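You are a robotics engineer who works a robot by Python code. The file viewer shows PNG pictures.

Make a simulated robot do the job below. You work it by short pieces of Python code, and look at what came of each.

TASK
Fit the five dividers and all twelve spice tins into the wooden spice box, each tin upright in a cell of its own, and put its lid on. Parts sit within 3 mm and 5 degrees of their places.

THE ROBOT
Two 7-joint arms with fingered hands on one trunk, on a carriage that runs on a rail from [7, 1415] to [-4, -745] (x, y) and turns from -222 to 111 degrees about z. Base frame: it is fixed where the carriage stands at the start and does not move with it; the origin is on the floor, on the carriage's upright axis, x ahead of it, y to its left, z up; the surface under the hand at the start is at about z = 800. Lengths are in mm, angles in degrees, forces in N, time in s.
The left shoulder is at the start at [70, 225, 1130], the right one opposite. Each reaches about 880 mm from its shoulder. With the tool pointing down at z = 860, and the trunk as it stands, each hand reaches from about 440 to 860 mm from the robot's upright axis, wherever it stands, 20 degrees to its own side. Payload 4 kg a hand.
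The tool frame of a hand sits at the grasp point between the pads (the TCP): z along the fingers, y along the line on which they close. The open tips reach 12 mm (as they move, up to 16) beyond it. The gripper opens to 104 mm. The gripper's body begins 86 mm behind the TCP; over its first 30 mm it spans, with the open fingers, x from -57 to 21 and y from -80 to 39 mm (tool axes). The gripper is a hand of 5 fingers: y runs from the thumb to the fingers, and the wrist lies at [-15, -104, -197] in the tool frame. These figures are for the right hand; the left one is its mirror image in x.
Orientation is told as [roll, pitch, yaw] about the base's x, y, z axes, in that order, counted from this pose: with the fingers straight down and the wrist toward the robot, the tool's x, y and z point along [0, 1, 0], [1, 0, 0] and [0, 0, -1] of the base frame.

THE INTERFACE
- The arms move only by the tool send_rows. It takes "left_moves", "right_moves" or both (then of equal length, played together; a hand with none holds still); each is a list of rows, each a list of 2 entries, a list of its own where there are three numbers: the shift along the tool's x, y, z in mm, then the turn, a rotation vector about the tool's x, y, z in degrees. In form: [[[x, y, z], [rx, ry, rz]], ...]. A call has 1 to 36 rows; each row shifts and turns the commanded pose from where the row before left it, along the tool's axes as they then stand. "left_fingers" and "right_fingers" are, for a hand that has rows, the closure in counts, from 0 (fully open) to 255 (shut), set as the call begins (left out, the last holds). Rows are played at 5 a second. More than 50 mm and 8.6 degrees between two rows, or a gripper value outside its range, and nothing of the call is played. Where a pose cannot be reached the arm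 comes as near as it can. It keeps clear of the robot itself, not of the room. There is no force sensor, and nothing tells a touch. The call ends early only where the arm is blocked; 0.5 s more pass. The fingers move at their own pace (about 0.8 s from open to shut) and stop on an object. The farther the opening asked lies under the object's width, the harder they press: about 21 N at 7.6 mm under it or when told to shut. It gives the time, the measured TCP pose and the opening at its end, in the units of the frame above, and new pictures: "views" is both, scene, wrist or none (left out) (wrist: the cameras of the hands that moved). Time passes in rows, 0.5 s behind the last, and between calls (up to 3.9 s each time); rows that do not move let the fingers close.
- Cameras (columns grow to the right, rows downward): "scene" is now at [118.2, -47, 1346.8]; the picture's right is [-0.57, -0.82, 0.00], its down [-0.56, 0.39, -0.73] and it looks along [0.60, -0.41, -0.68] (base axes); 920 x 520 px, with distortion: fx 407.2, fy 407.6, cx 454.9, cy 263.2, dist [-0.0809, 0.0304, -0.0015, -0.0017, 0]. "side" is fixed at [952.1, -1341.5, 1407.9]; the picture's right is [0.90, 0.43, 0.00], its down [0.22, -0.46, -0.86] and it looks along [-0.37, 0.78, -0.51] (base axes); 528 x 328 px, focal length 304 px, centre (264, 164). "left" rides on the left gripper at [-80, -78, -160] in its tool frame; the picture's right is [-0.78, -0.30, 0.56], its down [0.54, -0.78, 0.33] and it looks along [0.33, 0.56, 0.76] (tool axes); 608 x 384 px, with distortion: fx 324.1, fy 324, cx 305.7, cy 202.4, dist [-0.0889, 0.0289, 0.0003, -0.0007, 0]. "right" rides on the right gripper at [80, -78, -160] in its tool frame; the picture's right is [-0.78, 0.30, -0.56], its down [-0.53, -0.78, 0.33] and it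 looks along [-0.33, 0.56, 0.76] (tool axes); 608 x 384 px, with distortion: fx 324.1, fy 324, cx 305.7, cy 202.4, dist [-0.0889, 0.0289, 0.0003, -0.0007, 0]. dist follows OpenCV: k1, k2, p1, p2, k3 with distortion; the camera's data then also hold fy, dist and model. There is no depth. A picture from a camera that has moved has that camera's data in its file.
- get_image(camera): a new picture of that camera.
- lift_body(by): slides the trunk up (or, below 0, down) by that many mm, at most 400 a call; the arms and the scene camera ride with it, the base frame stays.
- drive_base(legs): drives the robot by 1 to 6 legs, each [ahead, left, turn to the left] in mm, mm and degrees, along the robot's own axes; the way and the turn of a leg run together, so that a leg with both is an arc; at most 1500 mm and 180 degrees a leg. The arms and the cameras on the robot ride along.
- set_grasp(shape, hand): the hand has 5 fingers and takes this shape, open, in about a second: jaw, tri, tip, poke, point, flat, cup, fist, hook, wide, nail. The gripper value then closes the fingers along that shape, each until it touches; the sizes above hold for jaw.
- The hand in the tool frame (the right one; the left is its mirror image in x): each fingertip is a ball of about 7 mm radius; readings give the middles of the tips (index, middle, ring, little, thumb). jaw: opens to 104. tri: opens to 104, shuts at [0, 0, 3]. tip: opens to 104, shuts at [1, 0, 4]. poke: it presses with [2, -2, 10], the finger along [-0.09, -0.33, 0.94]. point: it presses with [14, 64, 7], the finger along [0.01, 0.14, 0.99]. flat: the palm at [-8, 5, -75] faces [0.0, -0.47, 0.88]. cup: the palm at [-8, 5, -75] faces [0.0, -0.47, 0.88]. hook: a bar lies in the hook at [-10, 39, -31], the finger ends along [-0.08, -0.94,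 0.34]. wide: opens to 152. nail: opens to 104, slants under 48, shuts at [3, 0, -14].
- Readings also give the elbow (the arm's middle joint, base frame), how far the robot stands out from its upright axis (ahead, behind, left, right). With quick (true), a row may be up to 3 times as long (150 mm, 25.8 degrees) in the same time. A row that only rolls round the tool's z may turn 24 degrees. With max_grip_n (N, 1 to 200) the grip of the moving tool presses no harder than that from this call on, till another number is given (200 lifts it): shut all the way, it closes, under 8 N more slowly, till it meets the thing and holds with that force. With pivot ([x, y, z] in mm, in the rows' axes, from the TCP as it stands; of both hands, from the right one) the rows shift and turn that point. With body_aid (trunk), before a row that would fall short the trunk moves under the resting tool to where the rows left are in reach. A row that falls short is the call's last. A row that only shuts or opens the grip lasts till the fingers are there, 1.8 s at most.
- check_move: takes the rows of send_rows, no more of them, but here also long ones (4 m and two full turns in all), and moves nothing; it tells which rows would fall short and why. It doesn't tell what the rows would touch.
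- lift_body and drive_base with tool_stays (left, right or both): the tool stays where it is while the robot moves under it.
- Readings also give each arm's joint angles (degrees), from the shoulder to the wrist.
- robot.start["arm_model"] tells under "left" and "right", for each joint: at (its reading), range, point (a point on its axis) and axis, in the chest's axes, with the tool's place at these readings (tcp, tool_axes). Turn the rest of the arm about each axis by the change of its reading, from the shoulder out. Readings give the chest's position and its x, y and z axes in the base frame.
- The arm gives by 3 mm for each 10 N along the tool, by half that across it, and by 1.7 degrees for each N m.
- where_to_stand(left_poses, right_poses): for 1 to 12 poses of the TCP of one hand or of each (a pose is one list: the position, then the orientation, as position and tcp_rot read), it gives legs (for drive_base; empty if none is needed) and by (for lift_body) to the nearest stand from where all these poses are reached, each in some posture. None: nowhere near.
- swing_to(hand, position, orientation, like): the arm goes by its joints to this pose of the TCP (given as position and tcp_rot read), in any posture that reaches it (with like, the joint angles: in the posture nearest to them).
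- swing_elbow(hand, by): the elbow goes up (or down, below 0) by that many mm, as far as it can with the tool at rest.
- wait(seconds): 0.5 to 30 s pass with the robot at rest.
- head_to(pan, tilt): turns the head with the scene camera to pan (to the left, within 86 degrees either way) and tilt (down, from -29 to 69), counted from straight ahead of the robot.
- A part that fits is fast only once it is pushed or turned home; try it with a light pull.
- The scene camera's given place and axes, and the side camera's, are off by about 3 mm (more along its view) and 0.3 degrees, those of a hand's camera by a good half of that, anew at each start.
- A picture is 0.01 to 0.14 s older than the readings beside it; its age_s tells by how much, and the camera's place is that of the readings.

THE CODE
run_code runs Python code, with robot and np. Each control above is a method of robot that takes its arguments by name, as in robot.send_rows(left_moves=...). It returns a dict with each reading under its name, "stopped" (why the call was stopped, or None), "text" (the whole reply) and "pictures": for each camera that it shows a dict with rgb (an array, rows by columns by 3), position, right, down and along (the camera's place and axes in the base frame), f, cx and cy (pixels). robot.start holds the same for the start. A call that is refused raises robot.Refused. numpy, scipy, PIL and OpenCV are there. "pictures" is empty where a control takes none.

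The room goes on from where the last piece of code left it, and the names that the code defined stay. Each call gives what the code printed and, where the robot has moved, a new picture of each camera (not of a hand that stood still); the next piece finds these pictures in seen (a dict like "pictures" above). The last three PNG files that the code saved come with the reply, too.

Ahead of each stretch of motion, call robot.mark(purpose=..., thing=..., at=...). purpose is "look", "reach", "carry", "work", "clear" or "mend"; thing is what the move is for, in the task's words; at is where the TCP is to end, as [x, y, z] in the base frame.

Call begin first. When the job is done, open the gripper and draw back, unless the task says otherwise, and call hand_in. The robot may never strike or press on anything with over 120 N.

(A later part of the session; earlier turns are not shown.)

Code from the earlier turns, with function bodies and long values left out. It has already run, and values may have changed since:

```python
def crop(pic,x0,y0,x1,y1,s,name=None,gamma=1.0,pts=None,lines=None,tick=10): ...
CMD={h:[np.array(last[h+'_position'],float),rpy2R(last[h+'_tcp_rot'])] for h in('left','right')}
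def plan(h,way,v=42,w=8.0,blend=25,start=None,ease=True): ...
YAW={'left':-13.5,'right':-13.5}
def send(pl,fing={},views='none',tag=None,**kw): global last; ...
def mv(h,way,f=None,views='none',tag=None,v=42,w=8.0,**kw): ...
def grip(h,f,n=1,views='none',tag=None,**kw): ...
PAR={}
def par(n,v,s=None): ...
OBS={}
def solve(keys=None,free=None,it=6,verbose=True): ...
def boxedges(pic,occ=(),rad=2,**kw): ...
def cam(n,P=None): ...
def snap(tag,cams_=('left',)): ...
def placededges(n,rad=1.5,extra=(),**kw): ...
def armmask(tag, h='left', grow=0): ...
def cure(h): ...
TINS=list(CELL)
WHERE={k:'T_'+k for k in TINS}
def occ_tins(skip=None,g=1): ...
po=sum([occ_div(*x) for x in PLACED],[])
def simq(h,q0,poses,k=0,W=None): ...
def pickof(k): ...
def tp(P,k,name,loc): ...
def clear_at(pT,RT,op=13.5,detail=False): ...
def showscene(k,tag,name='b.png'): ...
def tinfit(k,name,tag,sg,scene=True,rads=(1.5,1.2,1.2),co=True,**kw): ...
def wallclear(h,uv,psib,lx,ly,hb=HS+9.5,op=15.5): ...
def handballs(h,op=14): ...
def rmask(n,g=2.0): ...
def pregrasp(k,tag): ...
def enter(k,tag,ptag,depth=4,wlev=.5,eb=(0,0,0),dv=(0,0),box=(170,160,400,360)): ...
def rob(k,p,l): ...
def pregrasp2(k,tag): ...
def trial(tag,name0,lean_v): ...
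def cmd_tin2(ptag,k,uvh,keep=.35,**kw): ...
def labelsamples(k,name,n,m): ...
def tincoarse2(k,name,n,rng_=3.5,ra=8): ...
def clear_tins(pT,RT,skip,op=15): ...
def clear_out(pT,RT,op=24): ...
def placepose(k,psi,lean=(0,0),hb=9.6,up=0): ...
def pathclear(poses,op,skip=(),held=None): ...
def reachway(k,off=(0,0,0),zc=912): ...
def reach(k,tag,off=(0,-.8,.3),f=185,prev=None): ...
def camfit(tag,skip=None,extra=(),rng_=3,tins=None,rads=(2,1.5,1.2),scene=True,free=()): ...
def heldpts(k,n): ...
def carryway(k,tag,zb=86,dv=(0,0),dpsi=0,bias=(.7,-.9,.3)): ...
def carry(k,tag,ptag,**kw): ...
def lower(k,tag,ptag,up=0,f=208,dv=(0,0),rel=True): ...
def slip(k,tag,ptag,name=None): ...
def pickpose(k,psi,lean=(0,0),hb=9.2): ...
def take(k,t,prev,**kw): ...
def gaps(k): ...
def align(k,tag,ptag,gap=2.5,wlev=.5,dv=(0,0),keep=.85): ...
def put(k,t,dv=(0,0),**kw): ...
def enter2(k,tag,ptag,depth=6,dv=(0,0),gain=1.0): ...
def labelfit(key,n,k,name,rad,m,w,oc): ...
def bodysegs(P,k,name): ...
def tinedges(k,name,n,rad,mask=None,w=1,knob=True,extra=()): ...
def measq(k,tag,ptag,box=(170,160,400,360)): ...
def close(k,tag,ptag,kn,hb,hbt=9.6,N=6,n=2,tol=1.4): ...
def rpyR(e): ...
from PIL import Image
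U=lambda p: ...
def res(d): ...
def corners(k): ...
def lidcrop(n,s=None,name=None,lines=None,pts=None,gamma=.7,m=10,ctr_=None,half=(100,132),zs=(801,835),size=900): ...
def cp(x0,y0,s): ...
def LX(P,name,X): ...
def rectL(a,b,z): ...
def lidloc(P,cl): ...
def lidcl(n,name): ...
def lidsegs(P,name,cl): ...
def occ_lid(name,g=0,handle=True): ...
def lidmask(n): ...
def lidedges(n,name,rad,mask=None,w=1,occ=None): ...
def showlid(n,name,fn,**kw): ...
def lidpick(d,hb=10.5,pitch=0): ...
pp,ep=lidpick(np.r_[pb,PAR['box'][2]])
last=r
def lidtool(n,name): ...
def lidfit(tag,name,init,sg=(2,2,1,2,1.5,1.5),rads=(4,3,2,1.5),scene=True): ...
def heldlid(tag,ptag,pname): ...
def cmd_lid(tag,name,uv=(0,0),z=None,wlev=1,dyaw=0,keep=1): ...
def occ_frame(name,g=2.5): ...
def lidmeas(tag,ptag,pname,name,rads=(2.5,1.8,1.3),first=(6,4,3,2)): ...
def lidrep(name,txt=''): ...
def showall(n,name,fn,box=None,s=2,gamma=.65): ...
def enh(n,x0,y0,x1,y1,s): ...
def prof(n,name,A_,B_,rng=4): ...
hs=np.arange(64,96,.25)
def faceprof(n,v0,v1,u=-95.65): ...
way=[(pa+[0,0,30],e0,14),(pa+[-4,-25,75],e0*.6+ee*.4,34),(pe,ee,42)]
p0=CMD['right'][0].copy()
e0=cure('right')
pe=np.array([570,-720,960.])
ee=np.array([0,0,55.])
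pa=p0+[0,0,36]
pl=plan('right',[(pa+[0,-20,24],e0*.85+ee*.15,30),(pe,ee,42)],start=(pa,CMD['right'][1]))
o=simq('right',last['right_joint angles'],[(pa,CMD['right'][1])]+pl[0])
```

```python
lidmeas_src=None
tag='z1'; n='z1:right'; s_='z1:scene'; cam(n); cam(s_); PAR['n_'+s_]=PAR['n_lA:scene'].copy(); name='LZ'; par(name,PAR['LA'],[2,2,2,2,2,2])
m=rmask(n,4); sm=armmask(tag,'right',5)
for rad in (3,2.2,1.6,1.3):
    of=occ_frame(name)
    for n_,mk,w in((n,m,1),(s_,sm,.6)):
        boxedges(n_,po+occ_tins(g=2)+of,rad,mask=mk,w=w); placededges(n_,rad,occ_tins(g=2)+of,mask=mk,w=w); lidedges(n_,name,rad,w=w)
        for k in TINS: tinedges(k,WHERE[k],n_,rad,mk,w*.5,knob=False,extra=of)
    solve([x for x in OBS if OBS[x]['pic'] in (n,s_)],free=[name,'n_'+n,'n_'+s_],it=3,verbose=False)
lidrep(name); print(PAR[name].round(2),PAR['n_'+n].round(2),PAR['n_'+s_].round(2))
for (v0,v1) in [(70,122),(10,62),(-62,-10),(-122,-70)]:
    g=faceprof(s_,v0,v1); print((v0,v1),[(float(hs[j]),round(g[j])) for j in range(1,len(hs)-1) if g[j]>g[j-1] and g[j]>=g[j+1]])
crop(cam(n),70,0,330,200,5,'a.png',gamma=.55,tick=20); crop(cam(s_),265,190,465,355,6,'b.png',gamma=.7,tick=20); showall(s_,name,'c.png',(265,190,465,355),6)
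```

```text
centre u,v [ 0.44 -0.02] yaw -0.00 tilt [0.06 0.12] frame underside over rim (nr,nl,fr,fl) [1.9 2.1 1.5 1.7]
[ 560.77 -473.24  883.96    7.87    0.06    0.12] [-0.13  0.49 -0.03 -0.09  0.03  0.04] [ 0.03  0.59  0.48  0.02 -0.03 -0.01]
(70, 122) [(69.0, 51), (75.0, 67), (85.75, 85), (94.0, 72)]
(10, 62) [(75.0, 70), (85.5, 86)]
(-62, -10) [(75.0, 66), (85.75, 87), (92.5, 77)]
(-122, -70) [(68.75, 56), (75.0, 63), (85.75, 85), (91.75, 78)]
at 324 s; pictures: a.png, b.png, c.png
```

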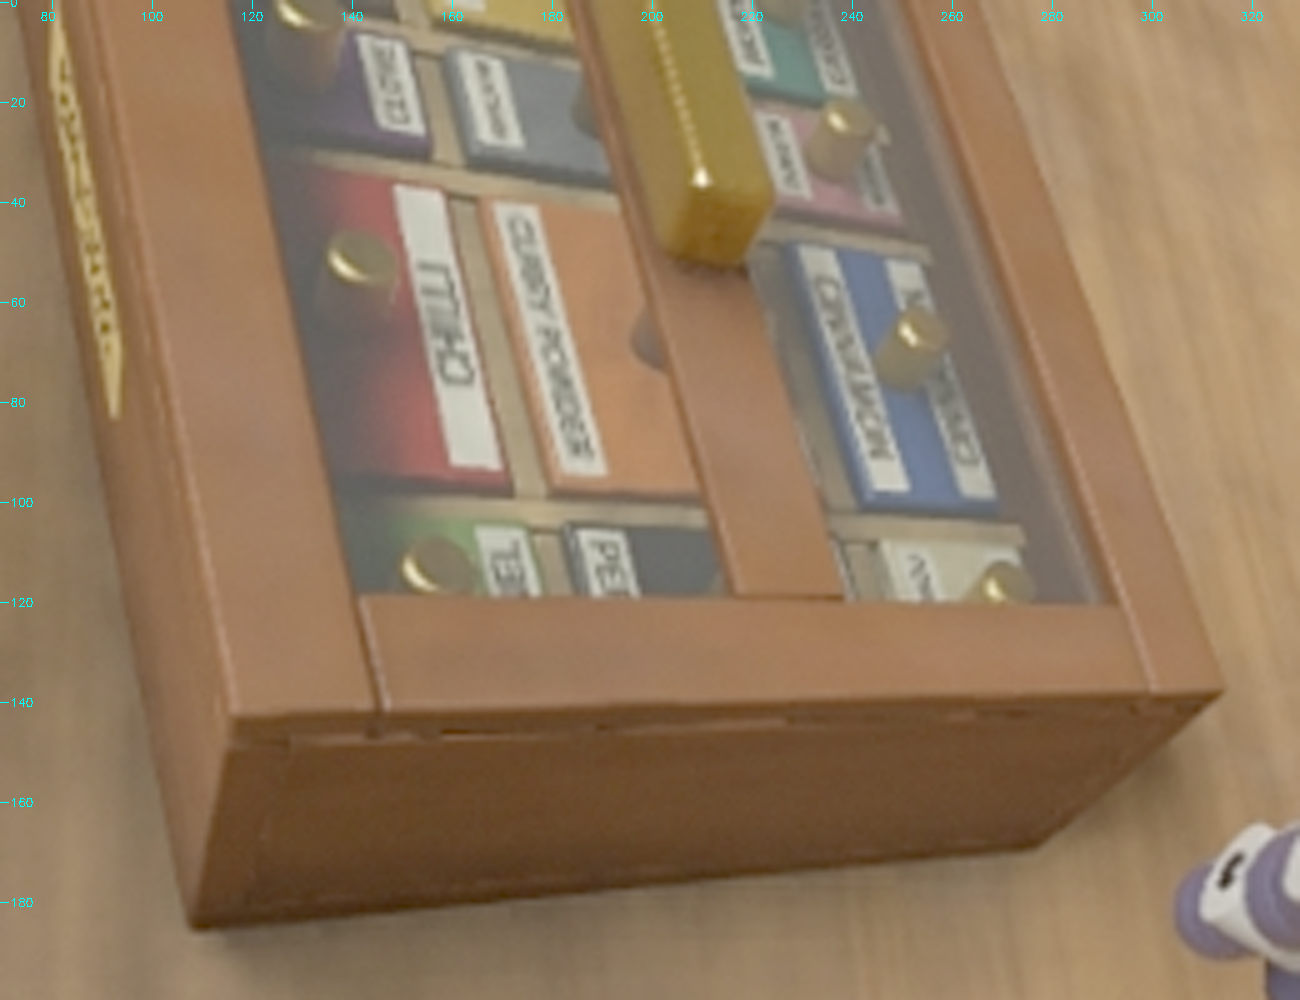

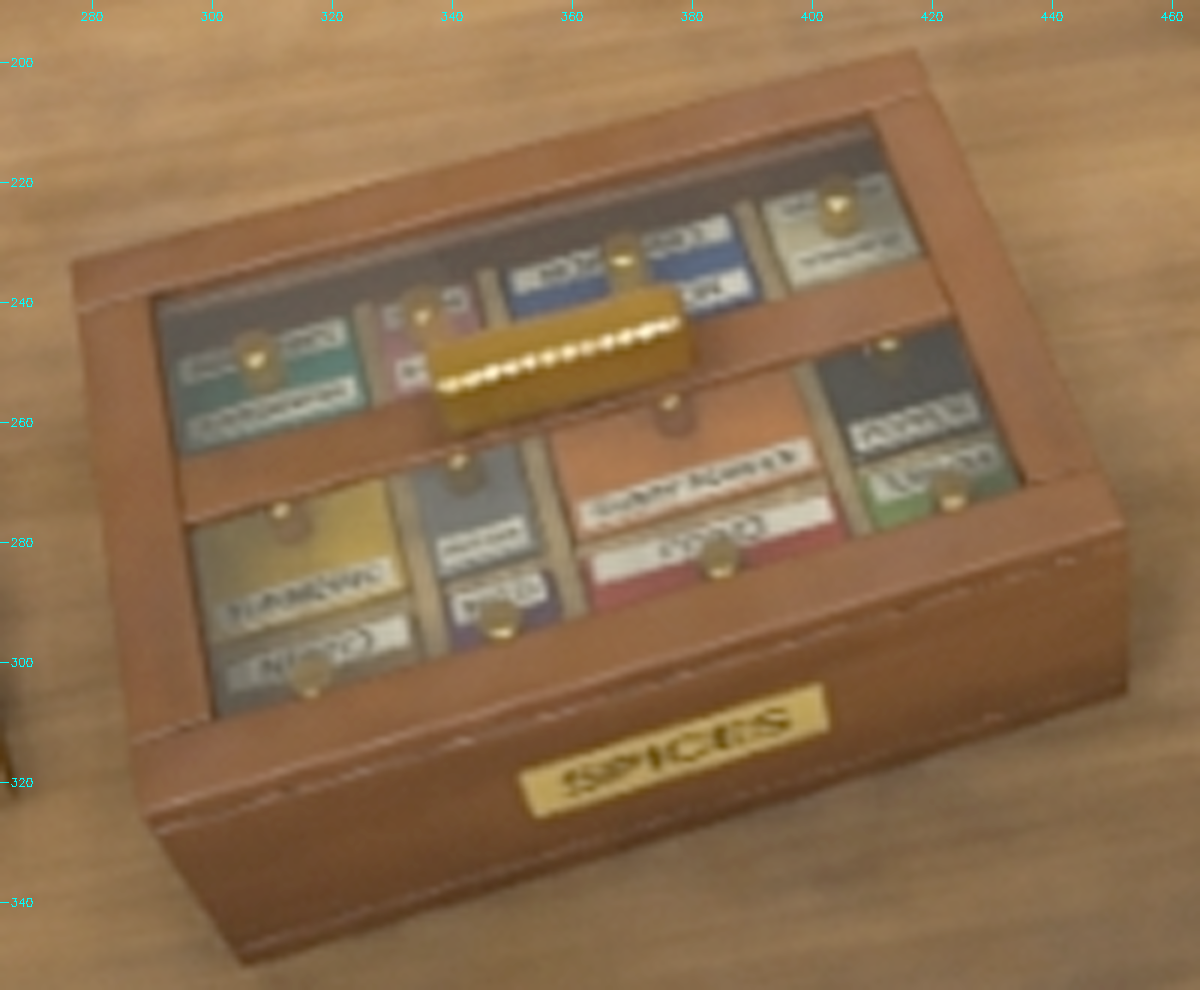

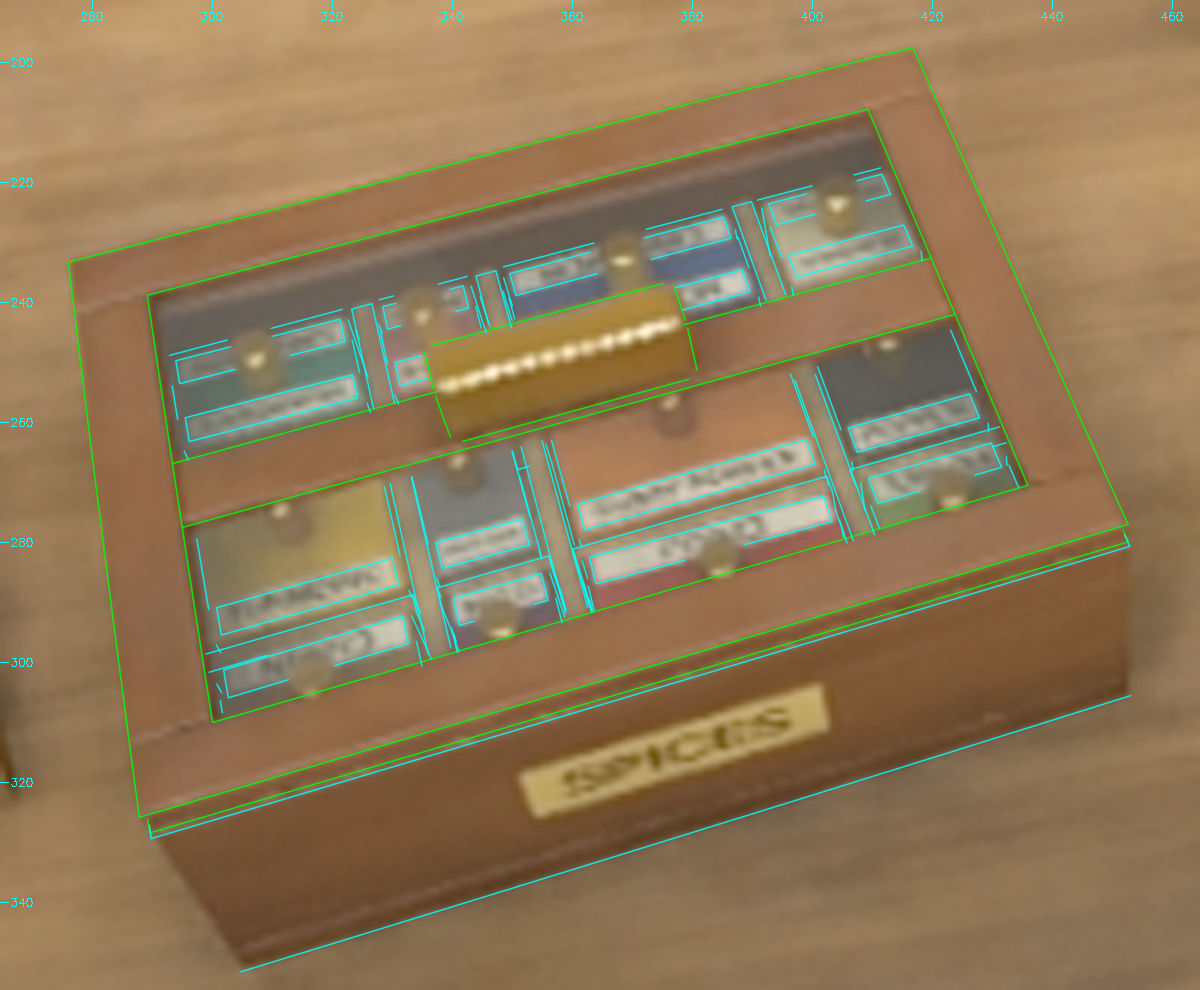

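Request:
hand_in()

```text
Handed in.
```

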